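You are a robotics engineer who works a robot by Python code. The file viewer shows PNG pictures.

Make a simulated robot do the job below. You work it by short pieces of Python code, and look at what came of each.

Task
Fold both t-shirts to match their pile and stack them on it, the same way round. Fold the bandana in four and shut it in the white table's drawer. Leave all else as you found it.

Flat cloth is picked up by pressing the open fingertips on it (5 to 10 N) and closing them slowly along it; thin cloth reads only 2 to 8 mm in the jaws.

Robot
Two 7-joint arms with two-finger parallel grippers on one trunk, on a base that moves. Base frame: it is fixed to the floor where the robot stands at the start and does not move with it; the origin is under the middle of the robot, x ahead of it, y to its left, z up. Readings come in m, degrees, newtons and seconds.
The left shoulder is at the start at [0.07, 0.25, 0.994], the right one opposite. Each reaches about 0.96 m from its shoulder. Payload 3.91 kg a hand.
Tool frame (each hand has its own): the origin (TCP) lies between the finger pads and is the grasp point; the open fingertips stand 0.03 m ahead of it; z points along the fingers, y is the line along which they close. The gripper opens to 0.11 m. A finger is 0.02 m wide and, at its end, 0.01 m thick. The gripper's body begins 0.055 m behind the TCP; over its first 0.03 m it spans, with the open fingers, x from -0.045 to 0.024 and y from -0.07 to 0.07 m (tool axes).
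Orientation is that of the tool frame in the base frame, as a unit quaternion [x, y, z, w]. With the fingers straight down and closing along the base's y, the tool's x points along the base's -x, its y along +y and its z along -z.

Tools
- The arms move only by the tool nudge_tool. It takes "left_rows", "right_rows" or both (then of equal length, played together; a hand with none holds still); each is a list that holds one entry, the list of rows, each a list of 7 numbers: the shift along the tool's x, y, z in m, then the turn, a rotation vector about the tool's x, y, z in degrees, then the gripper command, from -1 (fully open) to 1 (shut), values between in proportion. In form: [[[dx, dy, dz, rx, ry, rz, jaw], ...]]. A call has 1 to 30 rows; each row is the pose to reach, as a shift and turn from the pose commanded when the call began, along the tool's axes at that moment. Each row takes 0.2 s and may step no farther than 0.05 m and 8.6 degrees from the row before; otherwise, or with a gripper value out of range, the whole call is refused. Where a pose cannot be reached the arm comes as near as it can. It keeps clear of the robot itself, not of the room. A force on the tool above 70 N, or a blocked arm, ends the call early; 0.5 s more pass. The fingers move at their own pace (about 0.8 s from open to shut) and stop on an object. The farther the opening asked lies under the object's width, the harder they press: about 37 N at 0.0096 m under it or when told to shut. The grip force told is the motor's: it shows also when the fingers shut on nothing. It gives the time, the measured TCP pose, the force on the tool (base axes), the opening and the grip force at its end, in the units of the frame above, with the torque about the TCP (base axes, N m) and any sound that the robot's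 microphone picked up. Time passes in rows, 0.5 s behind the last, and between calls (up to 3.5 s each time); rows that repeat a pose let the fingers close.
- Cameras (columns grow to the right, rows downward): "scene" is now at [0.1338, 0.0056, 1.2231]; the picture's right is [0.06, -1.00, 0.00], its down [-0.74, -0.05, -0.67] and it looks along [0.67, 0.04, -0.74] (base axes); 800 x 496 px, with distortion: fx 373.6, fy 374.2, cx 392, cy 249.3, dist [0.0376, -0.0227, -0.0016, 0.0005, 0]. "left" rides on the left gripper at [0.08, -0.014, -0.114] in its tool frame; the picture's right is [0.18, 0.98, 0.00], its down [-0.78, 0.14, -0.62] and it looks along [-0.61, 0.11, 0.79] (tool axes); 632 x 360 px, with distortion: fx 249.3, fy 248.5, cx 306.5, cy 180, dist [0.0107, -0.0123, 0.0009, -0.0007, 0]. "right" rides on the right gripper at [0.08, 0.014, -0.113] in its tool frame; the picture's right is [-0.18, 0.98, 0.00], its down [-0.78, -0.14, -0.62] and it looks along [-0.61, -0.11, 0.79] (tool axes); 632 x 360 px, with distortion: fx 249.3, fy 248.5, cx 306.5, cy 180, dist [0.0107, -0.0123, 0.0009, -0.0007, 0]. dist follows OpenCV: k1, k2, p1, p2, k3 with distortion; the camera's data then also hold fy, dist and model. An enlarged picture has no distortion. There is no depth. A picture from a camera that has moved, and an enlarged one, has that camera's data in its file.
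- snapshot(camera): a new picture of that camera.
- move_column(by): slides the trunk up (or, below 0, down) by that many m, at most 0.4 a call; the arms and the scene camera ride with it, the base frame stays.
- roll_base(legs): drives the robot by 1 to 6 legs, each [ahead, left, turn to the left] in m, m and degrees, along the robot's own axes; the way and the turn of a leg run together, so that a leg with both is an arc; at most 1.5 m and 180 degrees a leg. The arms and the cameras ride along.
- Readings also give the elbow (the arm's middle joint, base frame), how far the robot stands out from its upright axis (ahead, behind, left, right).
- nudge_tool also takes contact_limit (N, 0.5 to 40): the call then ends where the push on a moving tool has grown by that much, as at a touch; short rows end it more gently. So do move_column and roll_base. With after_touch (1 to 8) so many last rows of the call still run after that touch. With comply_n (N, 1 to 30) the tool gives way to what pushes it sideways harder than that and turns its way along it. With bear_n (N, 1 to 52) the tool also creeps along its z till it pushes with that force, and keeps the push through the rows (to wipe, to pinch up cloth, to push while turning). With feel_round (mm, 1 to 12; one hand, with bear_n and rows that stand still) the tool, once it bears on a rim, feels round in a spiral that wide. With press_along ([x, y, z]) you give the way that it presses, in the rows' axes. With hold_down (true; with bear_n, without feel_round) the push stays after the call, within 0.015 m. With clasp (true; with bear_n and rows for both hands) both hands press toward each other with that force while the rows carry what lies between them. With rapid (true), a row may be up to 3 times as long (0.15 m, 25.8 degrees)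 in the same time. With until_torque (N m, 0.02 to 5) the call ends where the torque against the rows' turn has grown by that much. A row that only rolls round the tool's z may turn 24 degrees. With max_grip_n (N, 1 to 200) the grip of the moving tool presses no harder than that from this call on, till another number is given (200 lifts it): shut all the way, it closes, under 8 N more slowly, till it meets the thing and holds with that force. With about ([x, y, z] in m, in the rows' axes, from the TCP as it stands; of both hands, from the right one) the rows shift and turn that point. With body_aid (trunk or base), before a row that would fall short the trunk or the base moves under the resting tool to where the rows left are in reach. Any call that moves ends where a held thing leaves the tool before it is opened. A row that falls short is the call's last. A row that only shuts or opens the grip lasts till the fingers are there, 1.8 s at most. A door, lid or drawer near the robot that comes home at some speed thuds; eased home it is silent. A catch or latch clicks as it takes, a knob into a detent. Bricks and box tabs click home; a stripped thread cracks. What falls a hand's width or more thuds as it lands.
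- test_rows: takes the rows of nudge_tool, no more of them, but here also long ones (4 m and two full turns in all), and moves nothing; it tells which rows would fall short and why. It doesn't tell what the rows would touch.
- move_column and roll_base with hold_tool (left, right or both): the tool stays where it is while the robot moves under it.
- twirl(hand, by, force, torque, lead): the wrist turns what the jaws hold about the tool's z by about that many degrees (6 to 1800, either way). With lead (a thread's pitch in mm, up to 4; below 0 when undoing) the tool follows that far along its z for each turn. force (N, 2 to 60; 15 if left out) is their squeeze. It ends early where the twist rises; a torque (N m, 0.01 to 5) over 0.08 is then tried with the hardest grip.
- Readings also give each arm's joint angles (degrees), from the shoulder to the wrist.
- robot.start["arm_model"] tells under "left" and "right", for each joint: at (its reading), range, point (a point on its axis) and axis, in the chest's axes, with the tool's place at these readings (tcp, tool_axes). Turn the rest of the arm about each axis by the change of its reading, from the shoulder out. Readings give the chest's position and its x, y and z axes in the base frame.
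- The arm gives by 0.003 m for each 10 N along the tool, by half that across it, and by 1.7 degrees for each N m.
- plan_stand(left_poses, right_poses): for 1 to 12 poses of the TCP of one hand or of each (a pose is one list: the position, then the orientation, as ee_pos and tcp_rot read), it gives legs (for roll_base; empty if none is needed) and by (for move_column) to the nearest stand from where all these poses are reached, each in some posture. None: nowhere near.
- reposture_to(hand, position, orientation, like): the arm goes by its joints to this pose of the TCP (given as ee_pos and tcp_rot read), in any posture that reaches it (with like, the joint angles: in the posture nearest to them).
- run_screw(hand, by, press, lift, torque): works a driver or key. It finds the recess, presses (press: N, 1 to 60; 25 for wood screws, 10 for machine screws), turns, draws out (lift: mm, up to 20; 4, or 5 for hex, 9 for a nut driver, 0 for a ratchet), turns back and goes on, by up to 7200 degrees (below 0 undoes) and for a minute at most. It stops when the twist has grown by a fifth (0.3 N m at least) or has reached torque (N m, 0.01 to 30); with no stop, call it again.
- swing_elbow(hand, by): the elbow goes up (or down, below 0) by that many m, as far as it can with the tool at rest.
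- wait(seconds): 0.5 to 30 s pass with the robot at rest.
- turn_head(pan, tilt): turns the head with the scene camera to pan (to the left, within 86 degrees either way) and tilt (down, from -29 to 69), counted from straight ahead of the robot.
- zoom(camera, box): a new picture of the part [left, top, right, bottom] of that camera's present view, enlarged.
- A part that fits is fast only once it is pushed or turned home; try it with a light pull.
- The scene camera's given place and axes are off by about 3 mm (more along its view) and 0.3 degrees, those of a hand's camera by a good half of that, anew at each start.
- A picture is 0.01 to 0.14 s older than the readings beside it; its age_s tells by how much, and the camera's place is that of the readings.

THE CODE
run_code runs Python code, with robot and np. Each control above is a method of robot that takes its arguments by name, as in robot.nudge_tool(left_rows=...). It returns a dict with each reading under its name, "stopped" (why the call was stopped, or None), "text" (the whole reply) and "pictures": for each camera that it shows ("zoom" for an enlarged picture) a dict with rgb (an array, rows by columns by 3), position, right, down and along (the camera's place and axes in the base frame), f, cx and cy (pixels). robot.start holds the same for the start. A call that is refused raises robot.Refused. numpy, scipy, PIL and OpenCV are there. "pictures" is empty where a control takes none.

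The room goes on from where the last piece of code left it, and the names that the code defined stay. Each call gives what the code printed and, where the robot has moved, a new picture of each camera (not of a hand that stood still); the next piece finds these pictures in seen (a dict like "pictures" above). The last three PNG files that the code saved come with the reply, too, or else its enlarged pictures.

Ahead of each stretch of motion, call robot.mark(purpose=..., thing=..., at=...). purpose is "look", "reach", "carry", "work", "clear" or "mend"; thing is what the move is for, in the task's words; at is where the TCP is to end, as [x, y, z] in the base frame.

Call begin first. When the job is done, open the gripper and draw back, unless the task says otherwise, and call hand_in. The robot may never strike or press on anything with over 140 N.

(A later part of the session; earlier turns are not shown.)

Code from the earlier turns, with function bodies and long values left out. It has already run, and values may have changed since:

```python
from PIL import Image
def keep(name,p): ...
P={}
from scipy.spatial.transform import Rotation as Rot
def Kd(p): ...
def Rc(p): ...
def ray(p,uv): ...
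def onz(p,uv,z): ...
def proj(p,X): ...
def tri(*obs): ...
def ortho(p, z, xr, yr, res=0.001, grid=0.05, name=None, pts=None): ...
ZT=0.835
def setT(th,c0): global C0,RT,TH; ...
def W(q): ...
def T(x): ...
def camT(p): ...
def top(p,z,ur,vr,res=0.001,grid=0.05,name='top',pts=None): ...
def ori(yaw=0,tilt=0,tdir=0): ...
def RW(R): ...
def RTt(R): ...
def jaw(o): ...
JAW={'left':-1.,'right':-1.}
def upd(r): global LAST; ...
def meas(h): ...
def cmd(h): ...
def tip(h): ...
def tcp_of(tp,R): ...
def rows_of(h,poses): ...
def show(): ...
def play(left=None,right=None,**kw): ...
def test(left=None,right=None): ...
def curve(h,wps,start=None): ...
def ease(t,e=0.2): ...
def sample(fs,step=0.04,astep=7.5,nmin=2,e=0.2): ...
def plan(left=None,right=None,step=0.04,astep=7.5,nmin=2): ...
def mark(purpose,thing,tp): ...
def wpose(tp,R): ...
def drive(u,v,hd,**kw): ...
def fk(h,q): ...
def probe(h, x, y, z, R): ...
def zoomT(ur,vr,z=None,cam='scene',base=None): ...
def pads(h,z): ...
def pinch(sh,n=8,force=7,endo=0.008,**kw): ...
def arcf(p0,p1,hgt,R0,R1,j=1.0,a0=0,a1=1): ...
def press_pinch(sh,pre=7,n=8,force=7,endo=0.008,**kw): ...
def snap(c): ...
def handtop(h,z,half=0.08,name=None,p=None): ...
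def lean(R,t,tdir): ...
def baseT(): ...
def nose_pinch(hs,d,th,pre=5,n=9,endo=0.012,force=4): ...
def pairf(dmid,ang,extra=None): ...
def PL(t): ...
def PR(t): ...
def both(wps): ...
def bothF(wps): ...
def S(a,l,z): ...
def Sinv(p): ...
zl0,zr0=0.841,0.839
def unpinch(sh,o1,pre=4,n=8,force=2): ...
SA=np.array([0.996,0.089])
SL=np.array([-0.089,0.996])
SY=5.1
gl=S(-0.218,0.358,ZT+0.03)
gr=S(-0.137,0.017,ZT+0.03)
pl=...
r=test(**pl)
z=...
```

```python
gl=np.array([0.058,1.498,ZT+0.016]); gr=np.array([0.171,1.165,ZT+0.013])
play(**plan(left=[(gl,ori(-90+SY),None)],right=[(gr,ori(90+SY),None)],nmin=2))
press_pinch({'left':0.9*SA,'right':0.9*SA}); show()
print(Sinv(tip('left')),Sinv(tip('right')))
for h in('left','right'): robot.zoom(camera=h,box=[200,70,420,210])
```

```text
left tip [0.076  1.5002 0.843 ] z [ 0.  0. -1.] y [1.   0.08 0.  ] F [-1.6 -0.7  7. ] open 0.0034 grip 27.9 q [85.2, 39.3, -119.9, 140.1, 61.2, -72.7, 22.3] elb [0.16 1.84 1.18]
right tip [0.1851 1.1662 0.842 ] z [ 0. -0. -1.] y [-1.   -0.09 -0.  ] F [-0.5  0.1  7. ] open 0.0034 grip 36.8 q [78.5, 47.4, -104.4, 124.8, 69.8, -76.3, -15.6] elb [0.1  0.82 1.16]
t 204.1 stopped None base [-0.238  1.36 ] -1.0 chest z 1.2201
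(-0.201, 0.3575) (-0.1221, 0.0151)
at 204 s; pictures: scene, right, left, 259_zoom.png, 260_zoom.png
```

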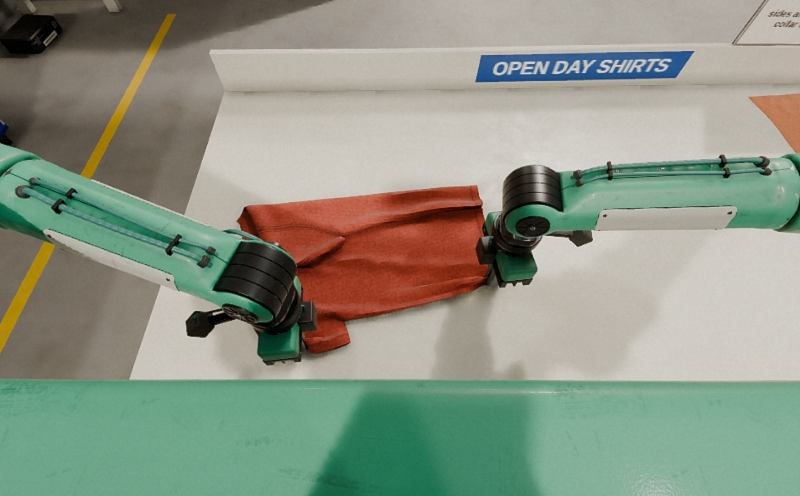

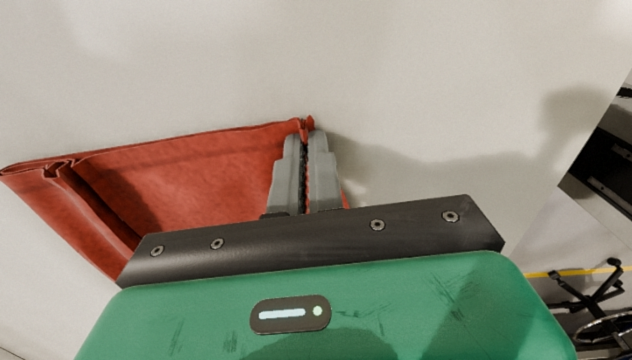

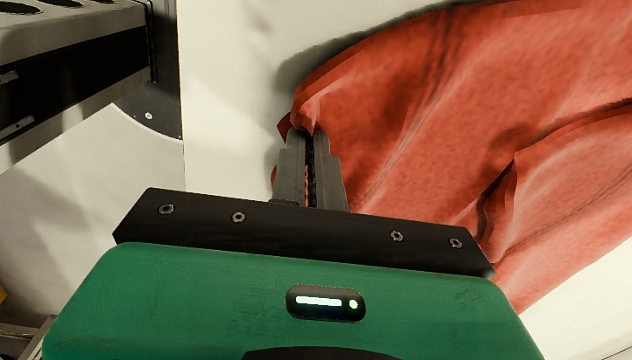

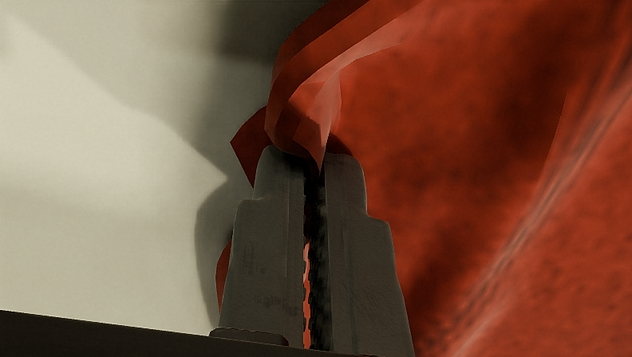

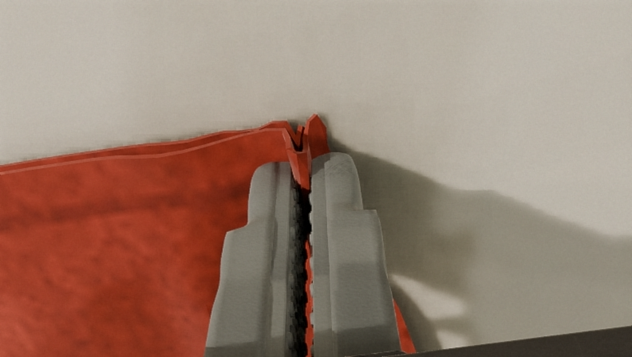

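```python
L0=tip('left');R0=tip('right')
L1=S(-0.006,0.362,0.843+0.026);R1=S(-0.069,0.016,0.8415+0.017)
argL=(L0,L1,0.088,ori(-90+SY),ori(-90+SY,28,180+SY)); argR=(R0,R1,0.026,ori(90+SY),ori(90+SY,28,180+SY))
mark("work","red t-shirt, fold near side",L1)
pl=plan(left=arcf(*argL),right=arcf(*argR),step=0.02)
r=test(**pl)
if 'every row' in r['text']:
    play(**pl); show()
    z=zoomT((0.05,0.55),(1.1,1.72)); top(z,ZT+0.012,(0.1,0.5),(1.1,1.72),0.0008,name='t5',pts=[S(a,l,0) for a in(-0.0925,0.0925) for l in(0,0.12,0.25,0.37,0.48)])
```

```text
every row is in reach
left tip [0.2709 1.5219 0.8698] z [-0.47 -0.04 -0.88] y [ 0.88  0.08 -0.47] F [-0.1 -0.3 -0.1] open 0.0034 grip 27.0 q [87.1, 36.2, -108.7, 93.6, 111.0, -83.2, -30.9] elb [0.18 1.82 1.2 ]
right tip [0.2381 1.1722 0.858 ] z [-0.47 -0.04 -0.88] y [-0.88 -0.08  0.47] F [ 0.4 -0.2  1. ] open 0.0034 grip 37.6 q [79.0, 36.5, -99.6, 97.0, 101.9, -91.3, -36.6] elb [0.15 0.88 1.15]
t 208.7 stopped None base [-0.238  1.36 ] -1.0 chest z 1.2197
at 209 s; pictures: scene, right, left, t5.png
```

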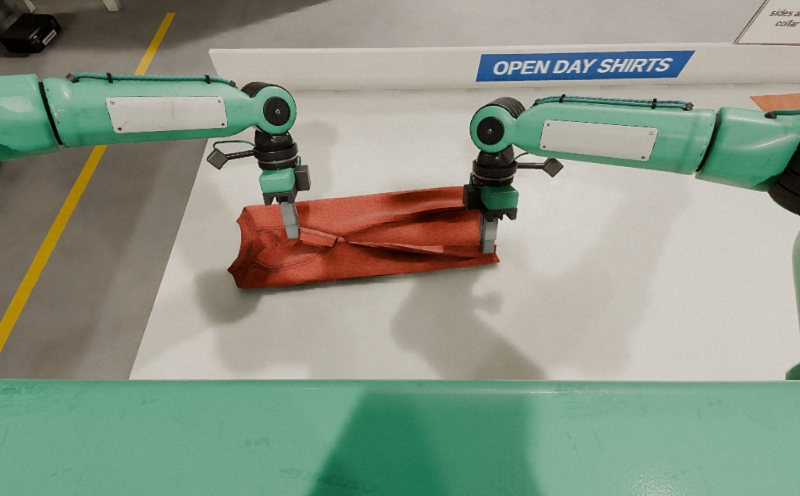

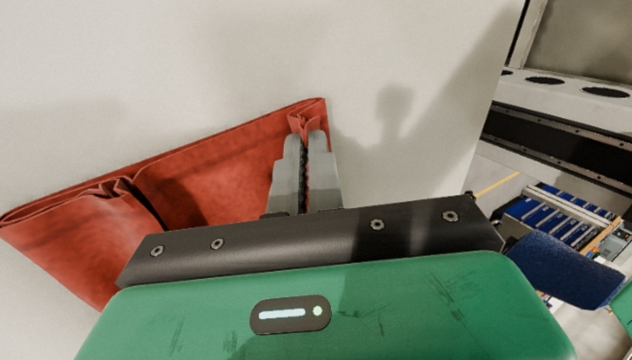

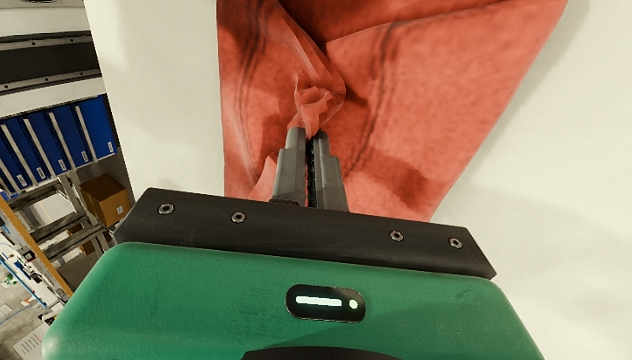

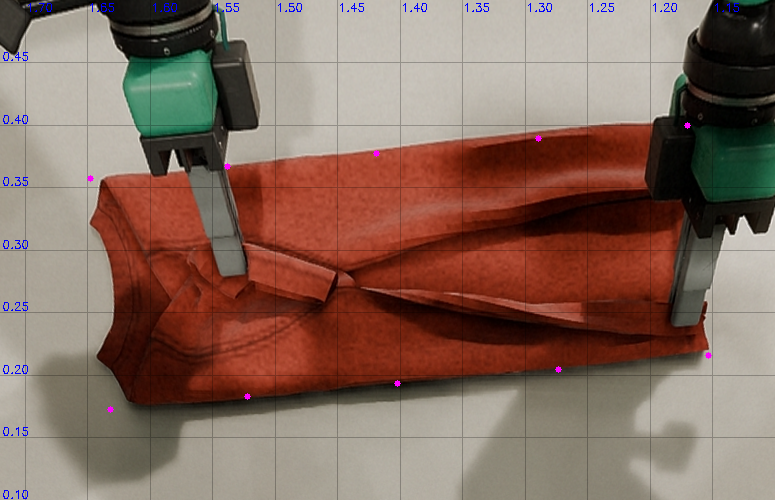

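```python
mark("work","red t-shirt, smooth the folded side",S(0.11,0.36,0.92))
zl=0.861; zr=0.8545
JAW['left']=JAW['right']=jaw(0.006)
yl,yr=-90+SY,90+SY
pl=plan(left=[(S(0.008,0.362,0.868),ori(yl,16,180+SY),jaw(0.04)),(S(0.012,0.36,zl+0.002),ori(yl,2,180+SY),jaw(0.048)),(S(0.036,0.358,zl),ori(yl),None),(S(0.088,0.356,zl),None,None),(S(0.11,0.36,zl+0.06),None,None)],
        right=[(S(-0.056,0.017,0.860),ori(yr,14,180+SY),jaw(0.032)),(S(-0.054,0.018,zr),ori(yr,2,SY),jaw(0.038)),(S(-0.036,0.018,zr),ori(yr,12,SY),None),(S(-0.008,0.018,zr),None,None),(S(0.005,0.012,zr+0.06),ori(yr,5,SY),None)],step=0.014,astep=6)
r=test(**pl)
if 'every row' in r['text']:
    play(**pl); show()
    z=zoomT((0.05,0.55),(1.1,1.72)); top(z,ZT+0.012,(0.1,0.5),(1.1,1.72),0.0008,name='t5',pts=[S(a,l,0) for a in(-0.0925,0.0925) for l in(0,0.12,0.25,0.37,0.48)])
```

```text
every row is in reach
left tip [0.3848 1.5303 0.9211] z [-0. -0. -1.] y [ 1.    0.09 -0.  ] F [ 0.  -0.4 -0.5] open 0.0479 grip 0.0 q [95.1, 36.7, -108.5, 94.5, 93.0, -74.1, -26.9] elb [0.17 1.82 1.24]
right tip [0.3119 1.1744 0.9149] z [ 0.09  0.   -1.  ] y [-0.99 -0.09 -0.09] F [-0.2 -0.4 -0.2] open 0.036 grip 0.2 q [86.6, 42.3, -98.6, 110.4, 78.8, -78.7, -26.8] elb [0.13 0.84 1.2 ]
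t 214.0 stopped None base [-0.238  1.36 ] -1.0 chest z 1.2192
at 214 s; pictures: scene, right, left, t5.png
```

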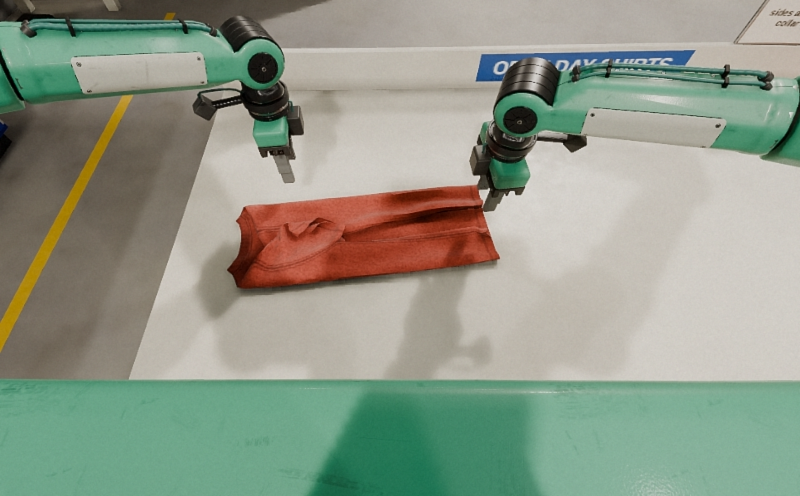

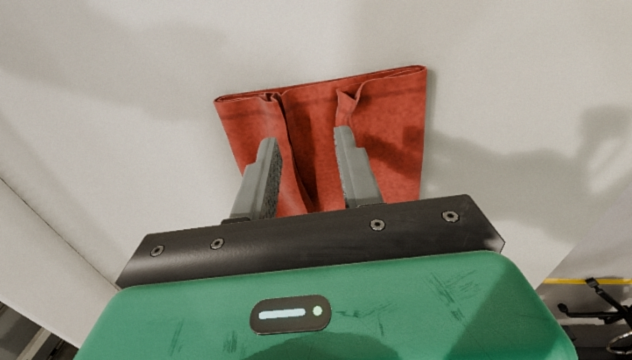

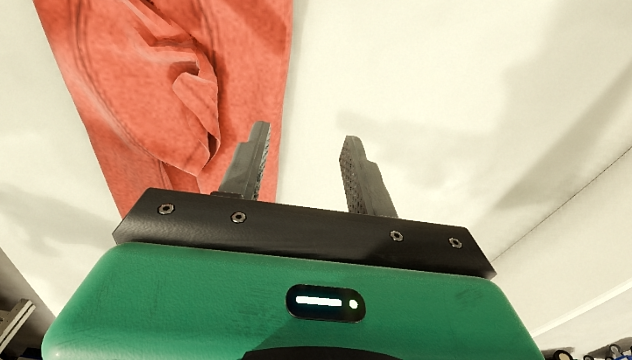

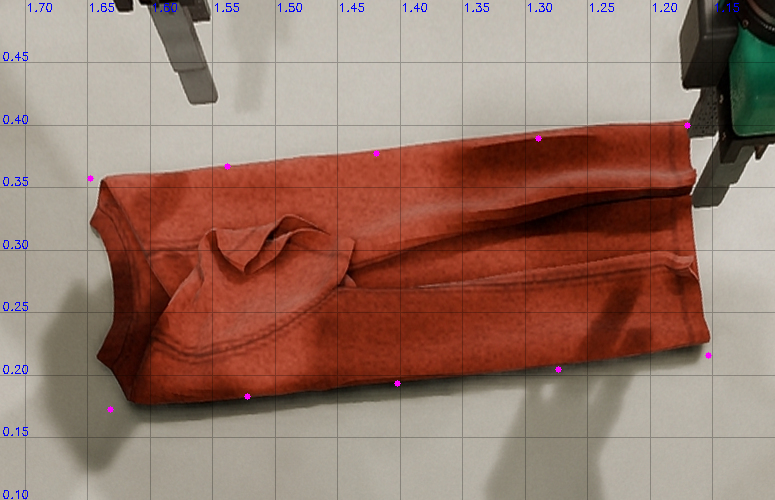

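```python
ZR=Rot.from_euler('z',SY,degrees=True)
OL=ZR*ori(-180,8,180); OR=ZR*ori(0,8,0)
gl=S(0.072,0.429,ZT+0.034); gr=S(-0.070,0.426,ZT+0.034)
pl=plan(left=[(gl+[0.02,-0.01,0.043],ZR*ori(-170,8,180),jaw(0.042)),(gl,OL,None)],right=[(S(-0.05,0.27,0.93),ZR*ori(30,6,0),jaw(0.042)),(gr+[-0.005,-0.01,0.04],ZR*ori(3,8,0),None),(gr,OR,None)],step=0.04)
pt={h:pl[h]+[(pl[h][-1][0]-[0,0,0.028],)+pl[h][-1][1:]] for h in pl}
r=test(**pt)
if 'every row' in r['text']:
    mark("reach","red t-shirt, shoulder corners",gl)
    play(**pl); show()
    handtop('left',ZT+0.016);handtop('right',ZT+0.016)
```

```text
every row is in reach
left tip [0.3424 1.5954 0.8699] z [-0.13 -0.01 -0.99] y [ 0.09 -1.   -0.  ] F [-0.1 -0.8 -0.2] open 0.0418 grip 0.0 q [88.9, 44.4, -107.9, 96.2, 93.5, -75.7, -123.1] elb [0.14 1.87 1.21]
right tip [0.202  1.5804 0.869 ] z [ 0.14  0.01 -0.99] y [-0.09  1.   -0.  ] F [-0.4 -0.1 -0.2] open 0.0422 grip 0.1 q [75.4, -13.2, -96.6, 85.0, 68.1, -86.3, 93.8] elb [0.2  1.21 1.12]
t 218.8 stopped None base [-0.238  1.36 ] -1.0 chest z 1.2209
at 219 s; pictures: scene, right, left, hleft.png, hright.png
```

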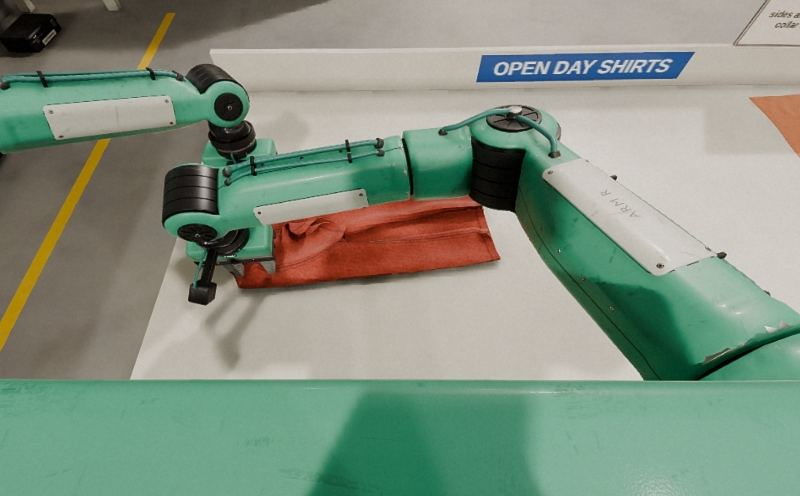

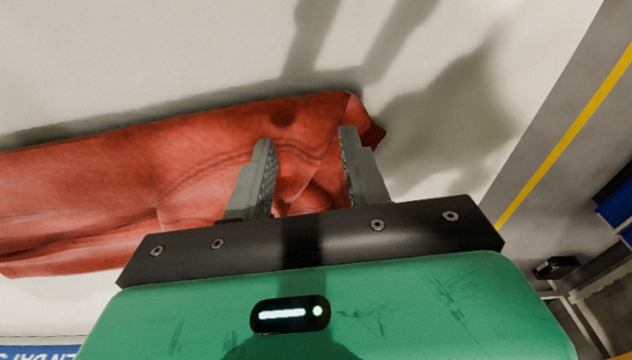

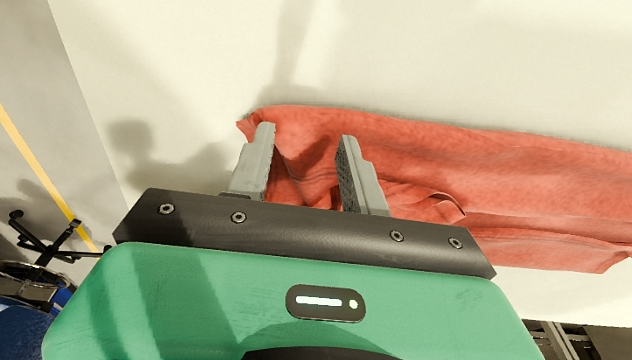

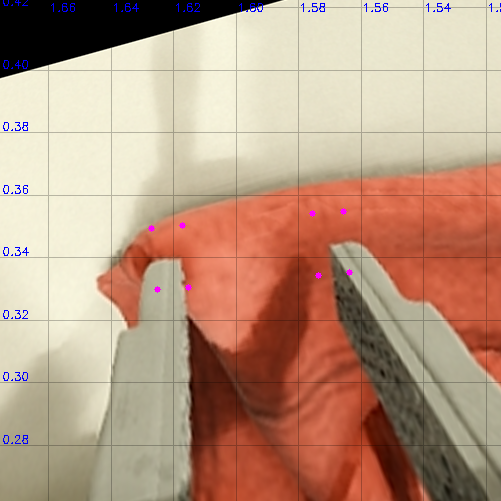

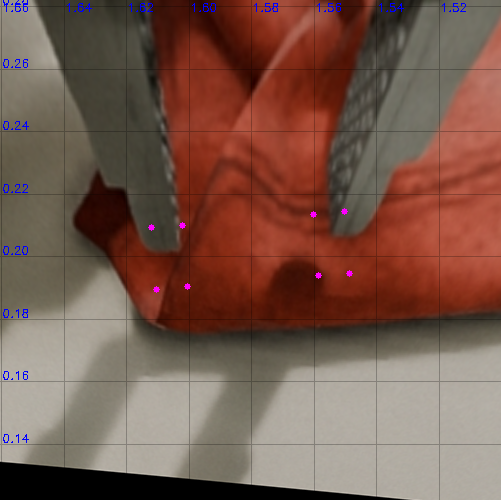

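```python
gl=np.array([0.341,1.593,ZT+0.02]); gr=np.array([0.198,1.573,ZT+0.02])
play(**plan(left=[(gl,OL,None)],right=[(gr,OR,None)],nmin=2))
press_pinch({'left':-0.9*SL,'right':-0.9*SL},pre=8); show()
print(Sinv(tip('left')),Sinv(tip('right')))
for h in('left','right'): robot.zoom(camera=h,box=[200,70,420,210])
```

```text
left tip [0.3415 1.5781 0.8469] z [-0.13 -0.02 -0.99] y [ 0.09 -1.    0.01] F [0.2 1.  6.8] open 0.0034 grip 37.4 q [86.1, 42.2, -107.5, 94.7, 92.1, -73.9, -122.0] elb [0.15 1.85 1.19]
right tip [0.2005 1.5586 0.8444] z [ 0.13  0.02 -0.99] y [-0.09  1.    0.01] F [-0.6  1.3  6.8] open 0.0037 grip 37.4 q [73.3, -9.9, -98.2, 87.8, 65.6, -84.4, 94.2] elb [0.2  1.19 1.11]
t 224.2 stopped None base [-0.238  1.36 ] -1.0 chest z 1.2208
(0.0704, 0.4115) (-0.0718, 0.4046)
at 224 s; pictures: scene, right, left, 279_zoom.png, 280_zoom.png
```

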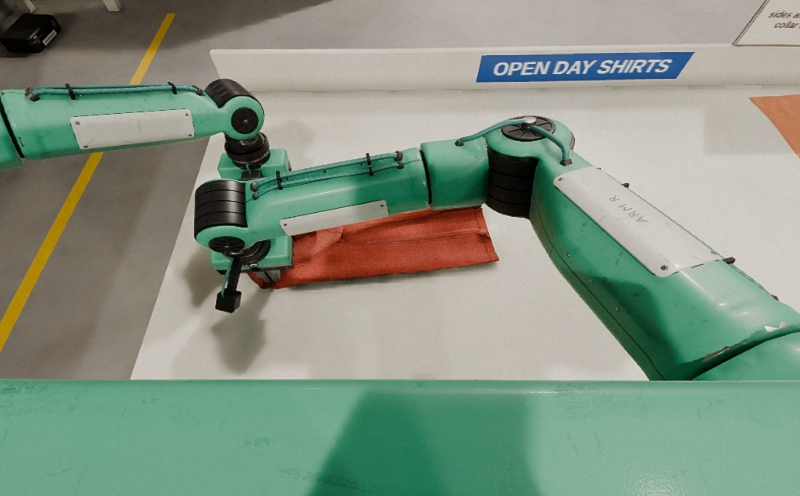

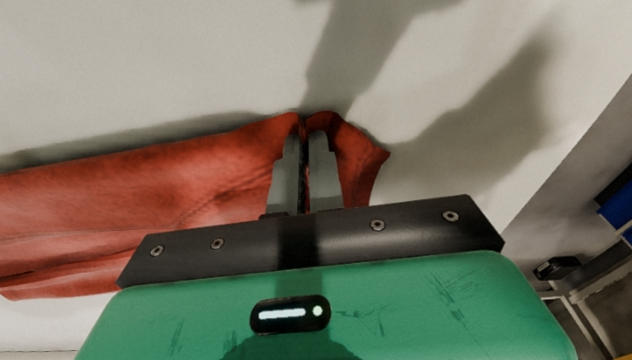

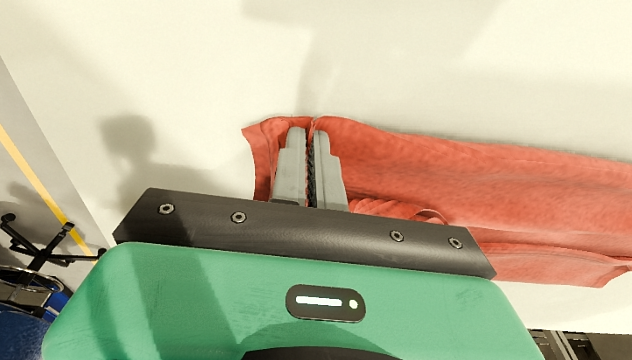

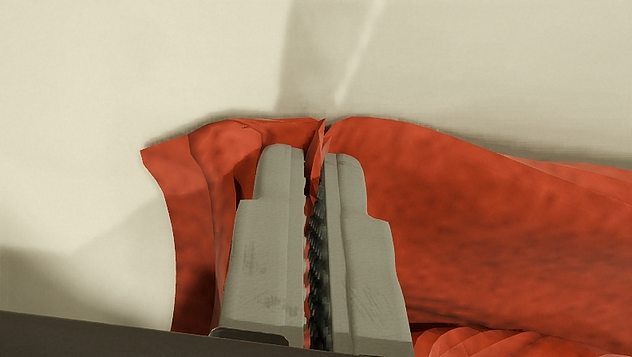

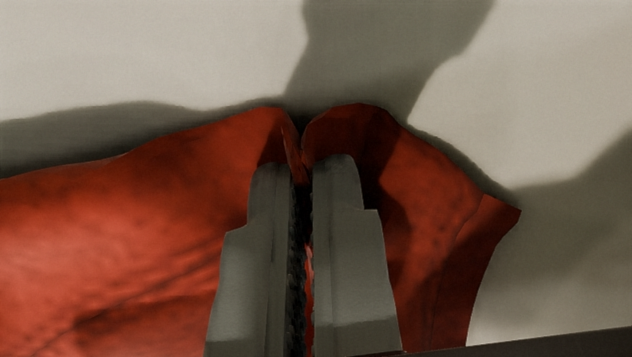

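```python
L0=tip('left');R0=tip('right'); al,ar=0.0705,-0.0715
def dl(d,z): return np.r_[SL*d,z]
mark("work","red t-shirt, fold in half",S(al,0.054,0.872))
pl=plan(left=[(L0+dl(-0.012,0.04),None,None),(L0+dl(-0.055,0.10),lean(OL,6,90+SY),None),(S(al,0.308,0.97),lean(OL,12,90+SY),None)],
        right=[(R0+dl(-0.012,0.04),None,None),(R0+dl(-0.055,0.10),lean(OR,6,90+SY),None),(S(ar,0.304,0.968),lean(OR,12,90+SY),None)],step=0.022)
r=test(**pl)
if 'every row' in r['text']:
    play(**pl)
    bu,bv,bh=baseT(); drive(bu-0.16*SL[0],bv-0.16*SL[1],bh); show()
    print(Sinv(tip('left')),Sinv(tip('right')))
    z=zoomT((0.05,0.55),(1.1,1.6)); top(z,ZT+0.012,(0.1,0.5),(1.1,1.6),0.0008,name='t5',pts=[S(a,l,0) for a in(-0.0925,0.0925) for l in(0,0.12,0.23)])
```

```text
every row is in reach
left tip [0.366  1.3155 0.9685] z [-0.16  0.19 -0.97] y [ 0.09 -0.97 -0.21] F [-0.2 -0.1 -0.3] open 0.0034 grip 37.2 q [96.4, 25.2, -104.4, 90.0, 99.5, -92.6, -109.3] elb [0.22 1.59 1.26]
right tip [0.2235 1.2998 0.9669] z [ 0.12  0.21 -0.97] y [-0.09  0.98  0.2 ] F [-0.2  0.  -0.2] open 0.0037 grip 36.8 q [78.8, 10.5, -85.5, 111.7, 71.6, -85.1, 94.4] elb [0.23 0.89 1.14]
t 229.7 stopped None base [-0.222  1.2  ] -1.2 chest z 1.2201
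(0.0715, 0.1477) (-0.0719, 0.1448)
at 230 s; pictures: scene, right, left, t5.png
```

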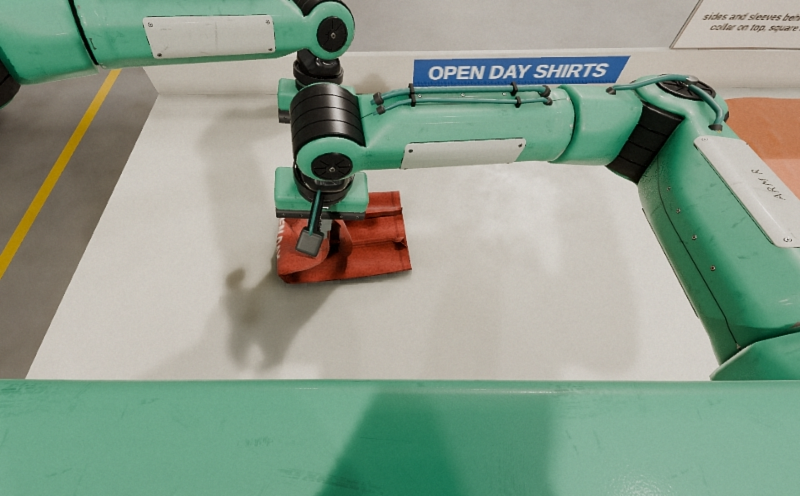

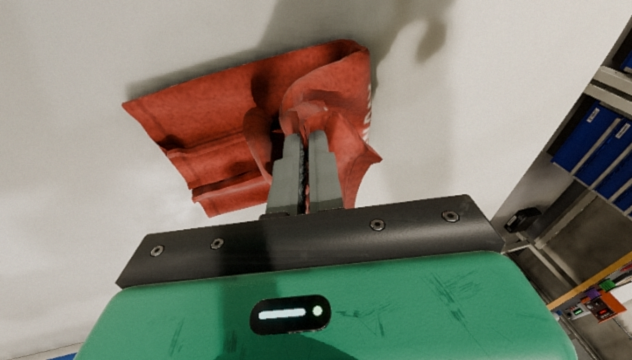

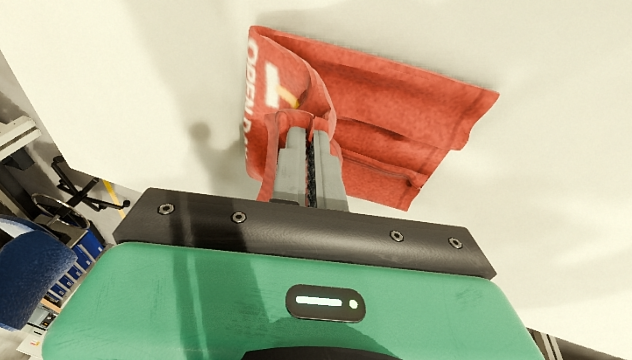

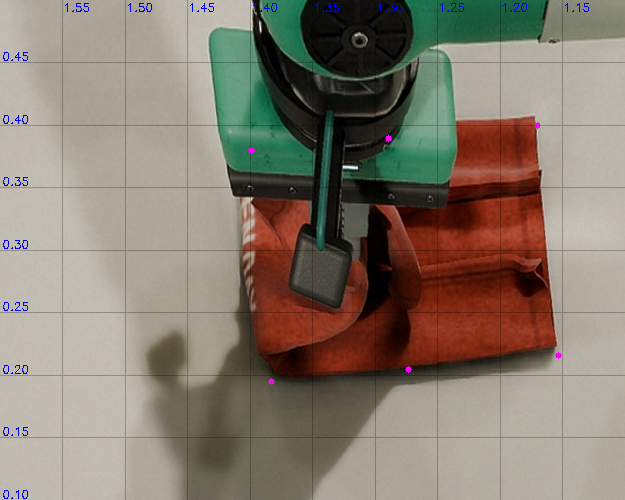

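```python
za=robot.zoom(camera='scene',box=[265,180,425,295])['pictures']['zoom']
zb=robot.zoom(camera='left',box=[230,10,510,215])['pictures']['zoom']
zc=robot.zoom(camera='right',box=[110,25,400,220])['pictures']['zoom']
```

```text
at 230 s; pictures: 288_zoom.png, 289_zoom.png, 290_zoom.png
```

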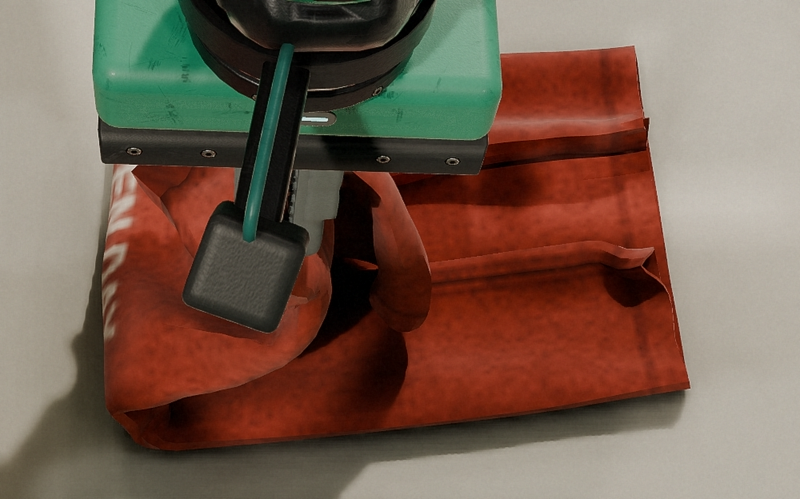

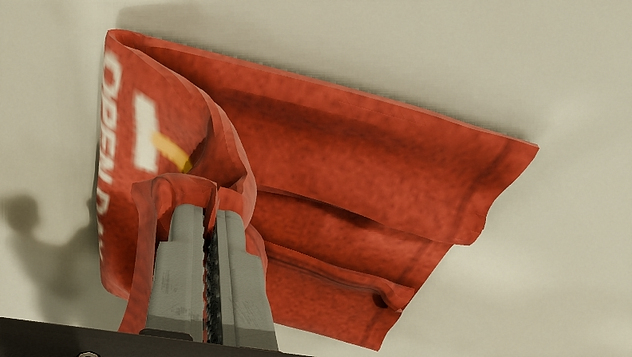

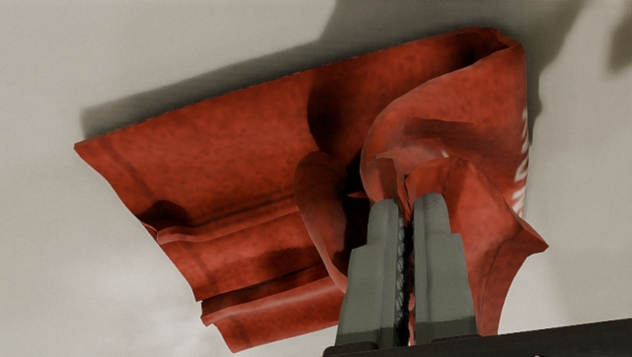

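```python
tl=40
pl=plan(left=[(S(al+0.001,0.094,0.936),lean(OL,tl*0.7,90+SY),None),(S(al+0.002,0.057,0.874),lean(OL,tl,90+SY),None)],
        right=[(S(ar+0.001,0.091,0.934),lean(OR,tl*0.7,90+SY),None),(S(ar+0.002,0.055,0.872),lean(OR,tl,90+SY),None)],step=0.018)
r=test(**pl)
if 'every row' in r['text']:
    play(**pl); show()
    z=zoomT((0.1,0.5),(1.08,1.5)); top(z,ZT+0.02,(0.1,0.5),(1.08,1.5),0.0006,name='t5')
    zb=robot.zoom(camera='left',box=[140,0,450,220])['pictures']['zoom']
    zc=robot.zoom(camera='right',box=[170,0,480,220])['pictures']['zoom']
    Image.fromarray(zb['rgb']).save('zb.png');Image.fromarray(zc['rgb']).save('zc.png')
```

```text
every row is in reach
left tip [0.3749 1.2257 0.8733] z [-0.19  0.62 -0.76] y [ 0.07 -0.76 -0.64] F [ 0.3 -0.3  0. ] open 0.0034 grip 37.4 q [86.7, -4.8, -116.0, 59.7, 94.6, -106.3, -107.4] elb [0.25 1.39 1.19]
right tip [0.2342 1.211  0.8724] z [ 0.08  0.65 -0.75] y [-0.07  0.76  0.65] F [-1.   0.5  0.7] open 0.0037 grip 36.7 q [57.6, 37.9, -82.8, 118.5, 65.7, -49.6, 74.0] elb [0.11 0.71 1.05]
t 233.2 stopped None base [-0.222  1.2  ] -1.2 chest z 1.2206
at 233 s; pictures: scene, right, left, t5.png, zb.png, zc.png
```

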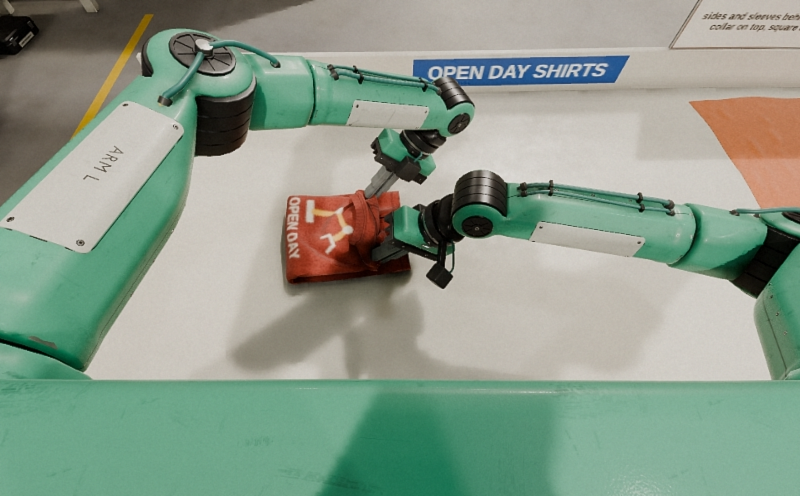

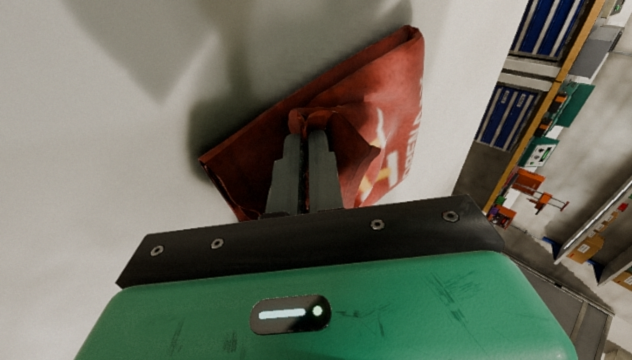

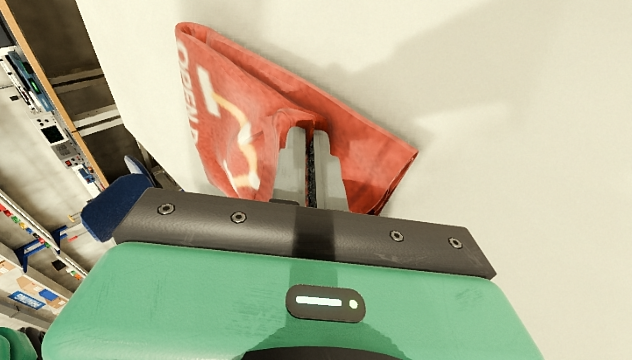

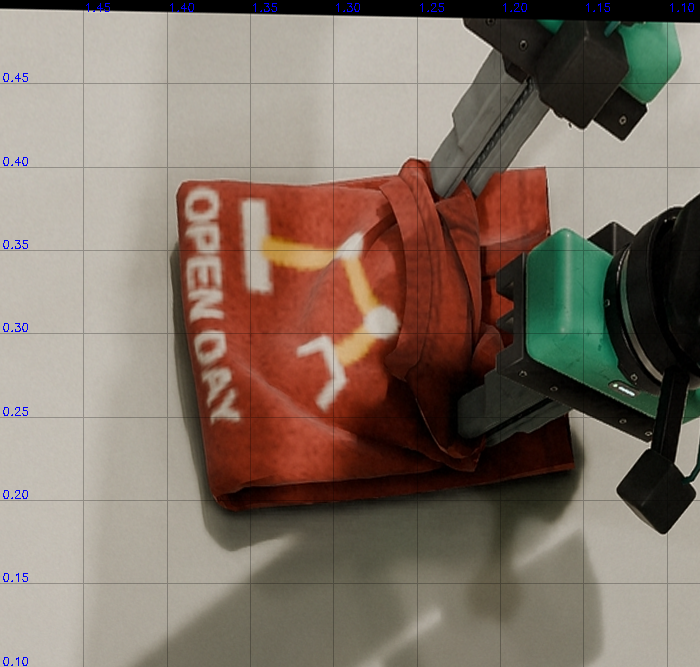

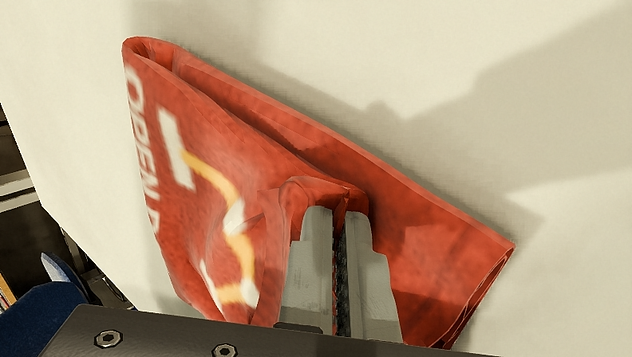

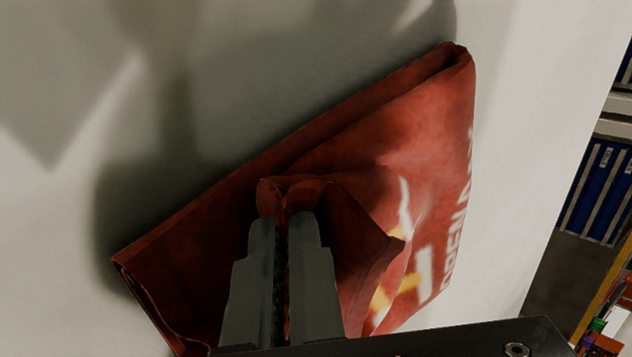

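```python
mark("clear","red t-shirt",S(al,0.01,0.885))
JAW['left']=JAW['right']=jaw(0.006)
pl=plan(left=[(S(al+0.002,0.044,0.876),lean(OL,34,90+SY),jaw(0.03)),(S(al+0.002,0.015,0.885),lean(OL,26,90+SY),jaw(0.034))],
        right=[(S(ar+0.002,0.042,0.874),lean(OR,34,90+SY),jaw(0.03)),(S(ar+0.002,0.013,0.883),lean(OR,26,90+SY),jaw(0.034))],step=0.009)
play(**pl); show()
zl_=robot.zoom(camera='left',box=[70,0,360,220])['pictures']['zoom']
zr_=robot.zoom(camera='right',box=[240,0,530,220])['pictures']['zoom']
zs_=robot.zoom(camera='scene',box=[270,180,430,295])['pictures']['zoom']
```

```text
left tip [0.3787 1.1829 0.8856] z [-0.18  0.42 -0.89] y [ 0.08 -0.89 -0.44] F [ 0.4 -0.1  0.2] open 0.0333 grip 0.0 q [88.2, -2.6, -110.5, 62.6, 97.0, -98.4, -107.5] elb [0.25 1.4  1.2 ]
right tip [0.2378 1.1683 0.8831] z [ 0.1   0.45 -0.89] y [-0.08  0.89  0.44] F [-1.2  0.   0. ] open 0.0337 grip 0.1 q [64.4, 38.1, -84.6, 121.1, 65.7, -64.1, 77.4] elb [0.13 0.71 1.08]
t 235.2 stopped None base [-0.222  1.2  ] -1.2 chest z 1.2206
at 235 s; pictures: scene, right, left, 299_zoom.png, 300_zoom.png, 301_zoom.png
```

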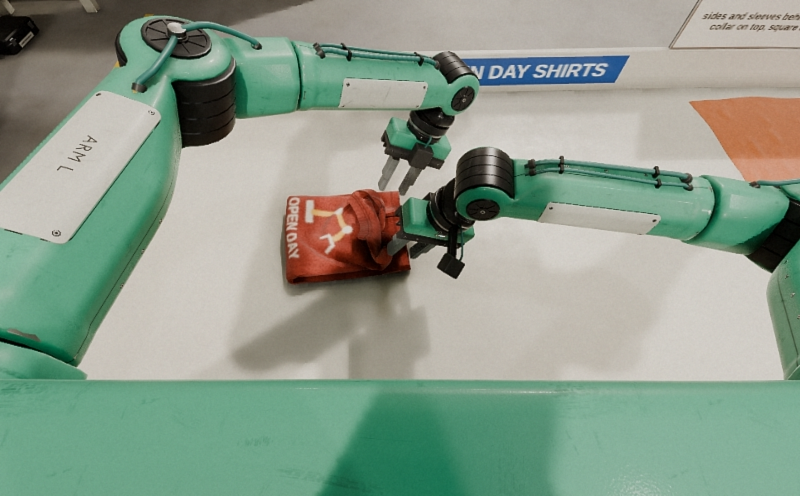

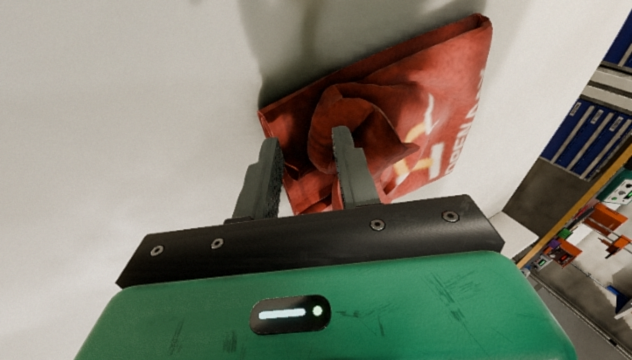

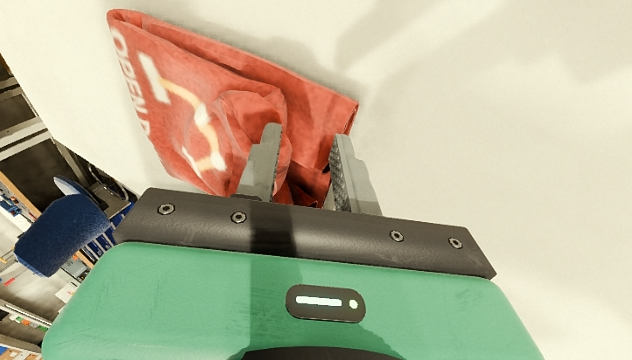

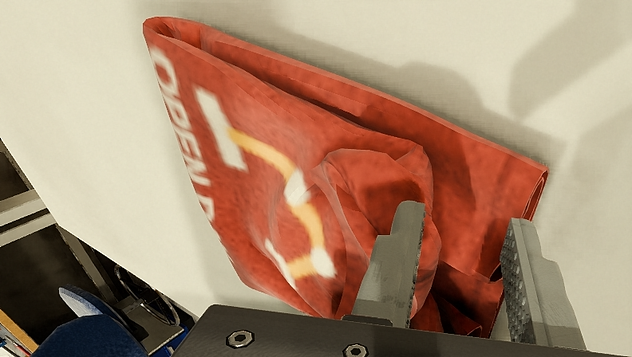

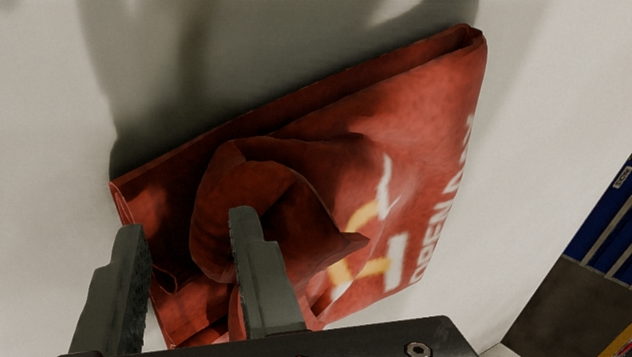

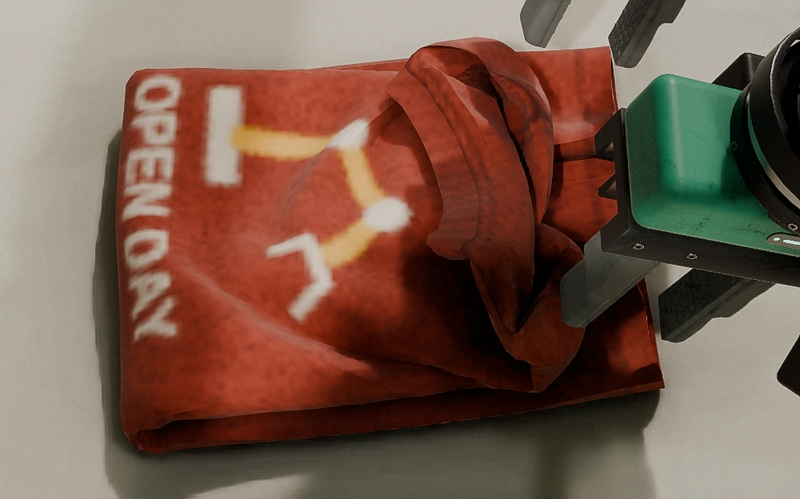

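```python
for n,o in [('far collar pt',[(zl_,(313,168)),(zs_,(385,90))]),('near collar pt',[(zr_,(369,239)),(zs_,(427,243))]),('joint2',[(zl_,(322,262)),(zs_,(386,214))]),('joint1',[(zl_,(296,188)),(zs_,(351,133))]),('base c',[(zr_,(396,262)),(zs_,(223,135)),(zl_,(220,128))]),('hem far',[(zl_,(547,170)),(zs_,(611,47))]),('hem near',[(zr_,(110,182)),(zs_,(664,387))]),('claw',[(zr_,(386,157)),(zs_,(295,316))])]:
    X,e=tri(*o); print(n,T(X).round(4),Sinv(T(X)),e)
```

```text
far collar pt [0.3592 1.2719 0.8746] (0.0607, 0.1049) [0.0014, 0.0014]
near collar pt [0.2592 1.2489 0.9044] (-0.0408, 0.0909) [0.0006, 0.0006]
joint2 [0.2936 1.2685 0.8731] (-0.0048, 0.1073) [0.0017, 0.0017]
joint1 [0.3378 1.2862 0.8719] (0.0407, 0.1211) [0.0012, 0.0012]
base c [0.3438 1.3432 0.8646] (0.0518, 0.1773) [0.0033, 0.0017, 0.0021]
hem far [0.4025 1.1696 0.8511] (0.0948, -0.0008) [0.0021, 0.0021]
hem near [0.2323 1.1538 0.8301] (-0.0761, -0.0015) [0.0004, 0.0004]
claw [0.2551 1.3078 0.8568] (-0.0397, 0.1499) [0.0002, 0.0002]
at 235 s; pictures: none, as the robot has not moved
```

```python
OL2=ZR*ori(-180,14,180); OR2=ZR*ori(0,14,0); td=90+SY
mark("work","red t-shirt, brush the collar flat",S(0.066,-0.035,0.90))
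js=jaw(0.012); a1,a2=0.063,-0.050
pl=plan(left=[(S(a1+0.004,0.025,0.922),lean(OL2,16,td),jaw(0.02)),(S(a1,0.09,0.932),lean(OL2,5,td),js),(S(a1,0.138,0.905),OL2,None),(S(a1,0.128,0.874),None,None)],
        right=[(S(a2-0.006,0.023,0.92),lean(OR2,16,td),jaw(0.02)),(S(a2,0.088,0.930),lean(OR2,5,td),js),(S(a2,0.134,0.903),OR2,None),(S(a2,0.124,0.874),None,None)],step=0.03)
sl=(S(a1,0.128,0.874),OL2,js); sr=(S(a2,0.124,0.874),OR2,js)
p2=plan(left=curve('left',[(S(a1+0.001,0.05,0.874),lean(OL2,5,td),None),(S(a1+0.004,-0.018,0.870),lean(OL2,12,td),None),(S(a1+0.004,-0.036,0.90),None,None)],start=sl),
        right=curve('right',[(S(a2-0.001,0.047,0.872),lean(OR2,5,td),None),(S(a2-0.004,-0.021,0.867),lean(OR2,12,td),None),(S(a2-0.004,-0.039,0.897),None,None)],start=sr),step=0.016)
for h in pl: pl[h]+=p2[h]
r=test(**pl)
if 'every row' in r['text']:
    play(**pl); show()
    z=zoomT((0.1,0.5),(1.08,1.5)); top(z,0.86,(0.1,0.5),(1.08,1.5),0.0006,name='t5')
```

```text
every row is in reach
left tip [0.378  1.1321 0.8999] z [-0.26  0.17 -0.95] y [ 0.09 -0.98 -0.2 ] F [ 0.  -0.4  0.2] open 0.0112 grip 0.2 q [86.7, -1.5, -102.9, 60.6, 102.0, -92.9, -110.9] elb [0.25 1.41 1.19]
right tip [0.2572 1.118  0.8963] z [ 0.22  0.22 -0.95] y [-0.09  0.98  0.2 ] F [-0.9  0.1 -0.5] open 0.0116 grip 0.0 q [73.4, 38.8, -90.9, 123.7, 60.8, -74.1, 82.5] elb [0.15 0.71 1.13]
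t 241.3 stopped None base [-0.222  1.2  ] -1.2 chest z 1.2203
at 241 s; pictures: scene, right, left, t5.png
```

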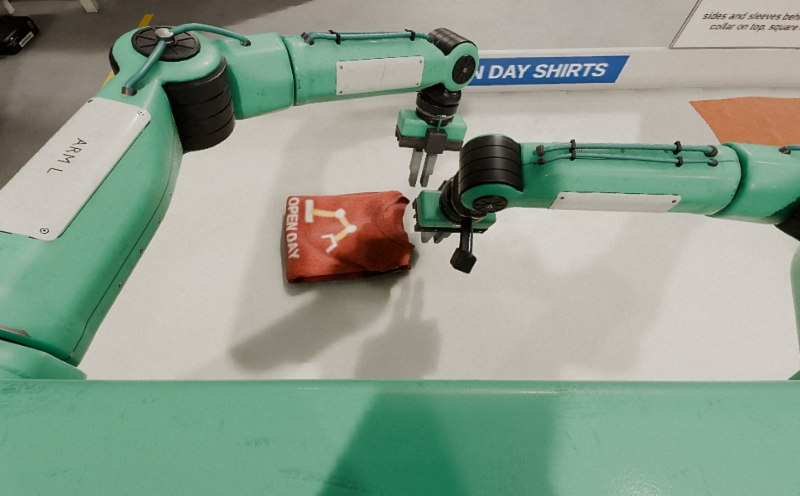

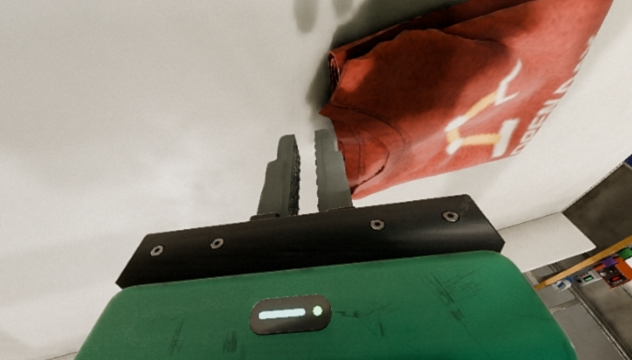

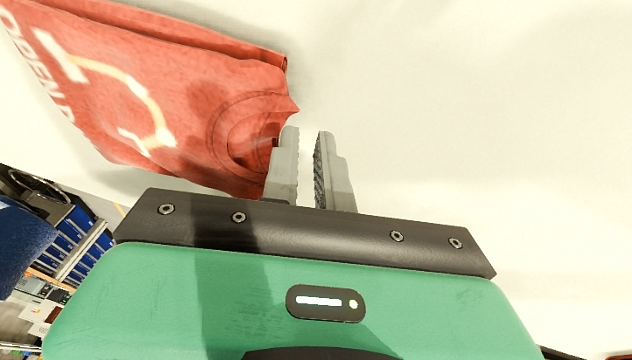

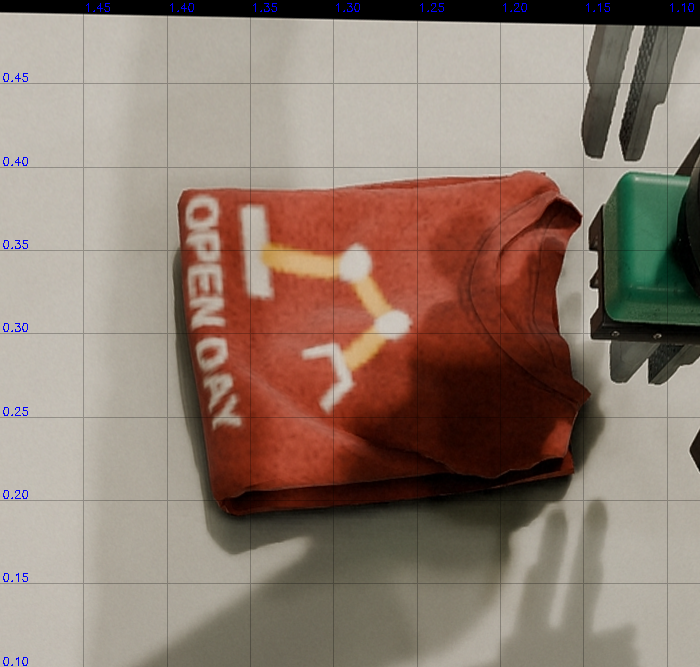

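```python
P['bundle2']=z
FY=6.0; ZF=Rot.from_euler('z',FY,degrees=True); FL=np.array([-np.sin(np.radians(FY)),np.cos(np.radians(FY))])
GL=ZF*lean(ori(-180,6,180),20,-90); GR=ZF*lean(ori(0,6,0),20,-90)
gl=np.array([0.365,1.372,0.868]); gr=np.array([0.226,1.356,0.865])
pl=plan(left=[([0.372,1.25,0.92],ZF*ori(-180,9,180),jaw(0.04)),(gl+[0,-0.01,0.045],ZF*lean(ori(-180,7,180),15,-90),jaw(0.052)),(gl,GL,None)],
        right=[([0.24,1.235,0.918],ZF*ori(0,9,0),jaw(0.04)),(gr+[0,-0.01,0.045],ZF*lean(ori(0,7,0),15,-90),jaw(0.052)),(gr,GR,None)],step=0.03)
pt={h:pl[h]+[(pl[h][-1][0]-[0,0,0.022],)+pl[h][-1][1:]] for h in pl}
r=test(**pt)
if 'every row' in r['text']:
    mark("reach","folded red t-shirt, corners of the fold",gl)
    play(**pl); show()
    handtop('left',0.85);handtop('right',0.85)
```

```text
every row is in reach
left tip [0.3649 1.3725 0.8679] z [-0.07 -0.35 -0.94] y [ 0.1  -0.94  0.34] F [ 0.1 -0.5  0.2] open 0.0524 grip 0.1 q [78.9, 47.0, -95.9, 96.6, 97.7, -64.0, -128.6] elb [0.14 1.72 1.16]
right tip [0.2265 1.3562 0.8658] z [ 0.14 -0.32 -0.94] y [-0.1   0.94 -0.34] F [ 0.2 -0.4 -0.4] open 0.0524 grip 0.0 q [77.2, -14.9, -100.2, 81.2, 72.7, -101.3, 89.7] elb [0.22 1.06 1.13]
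t 245.5 stopped None base [-0.222  1.2  ] -1.2 chest z 1.2204
at 246 s; pictures: scene, right, left, hleft.png, hright.png
```

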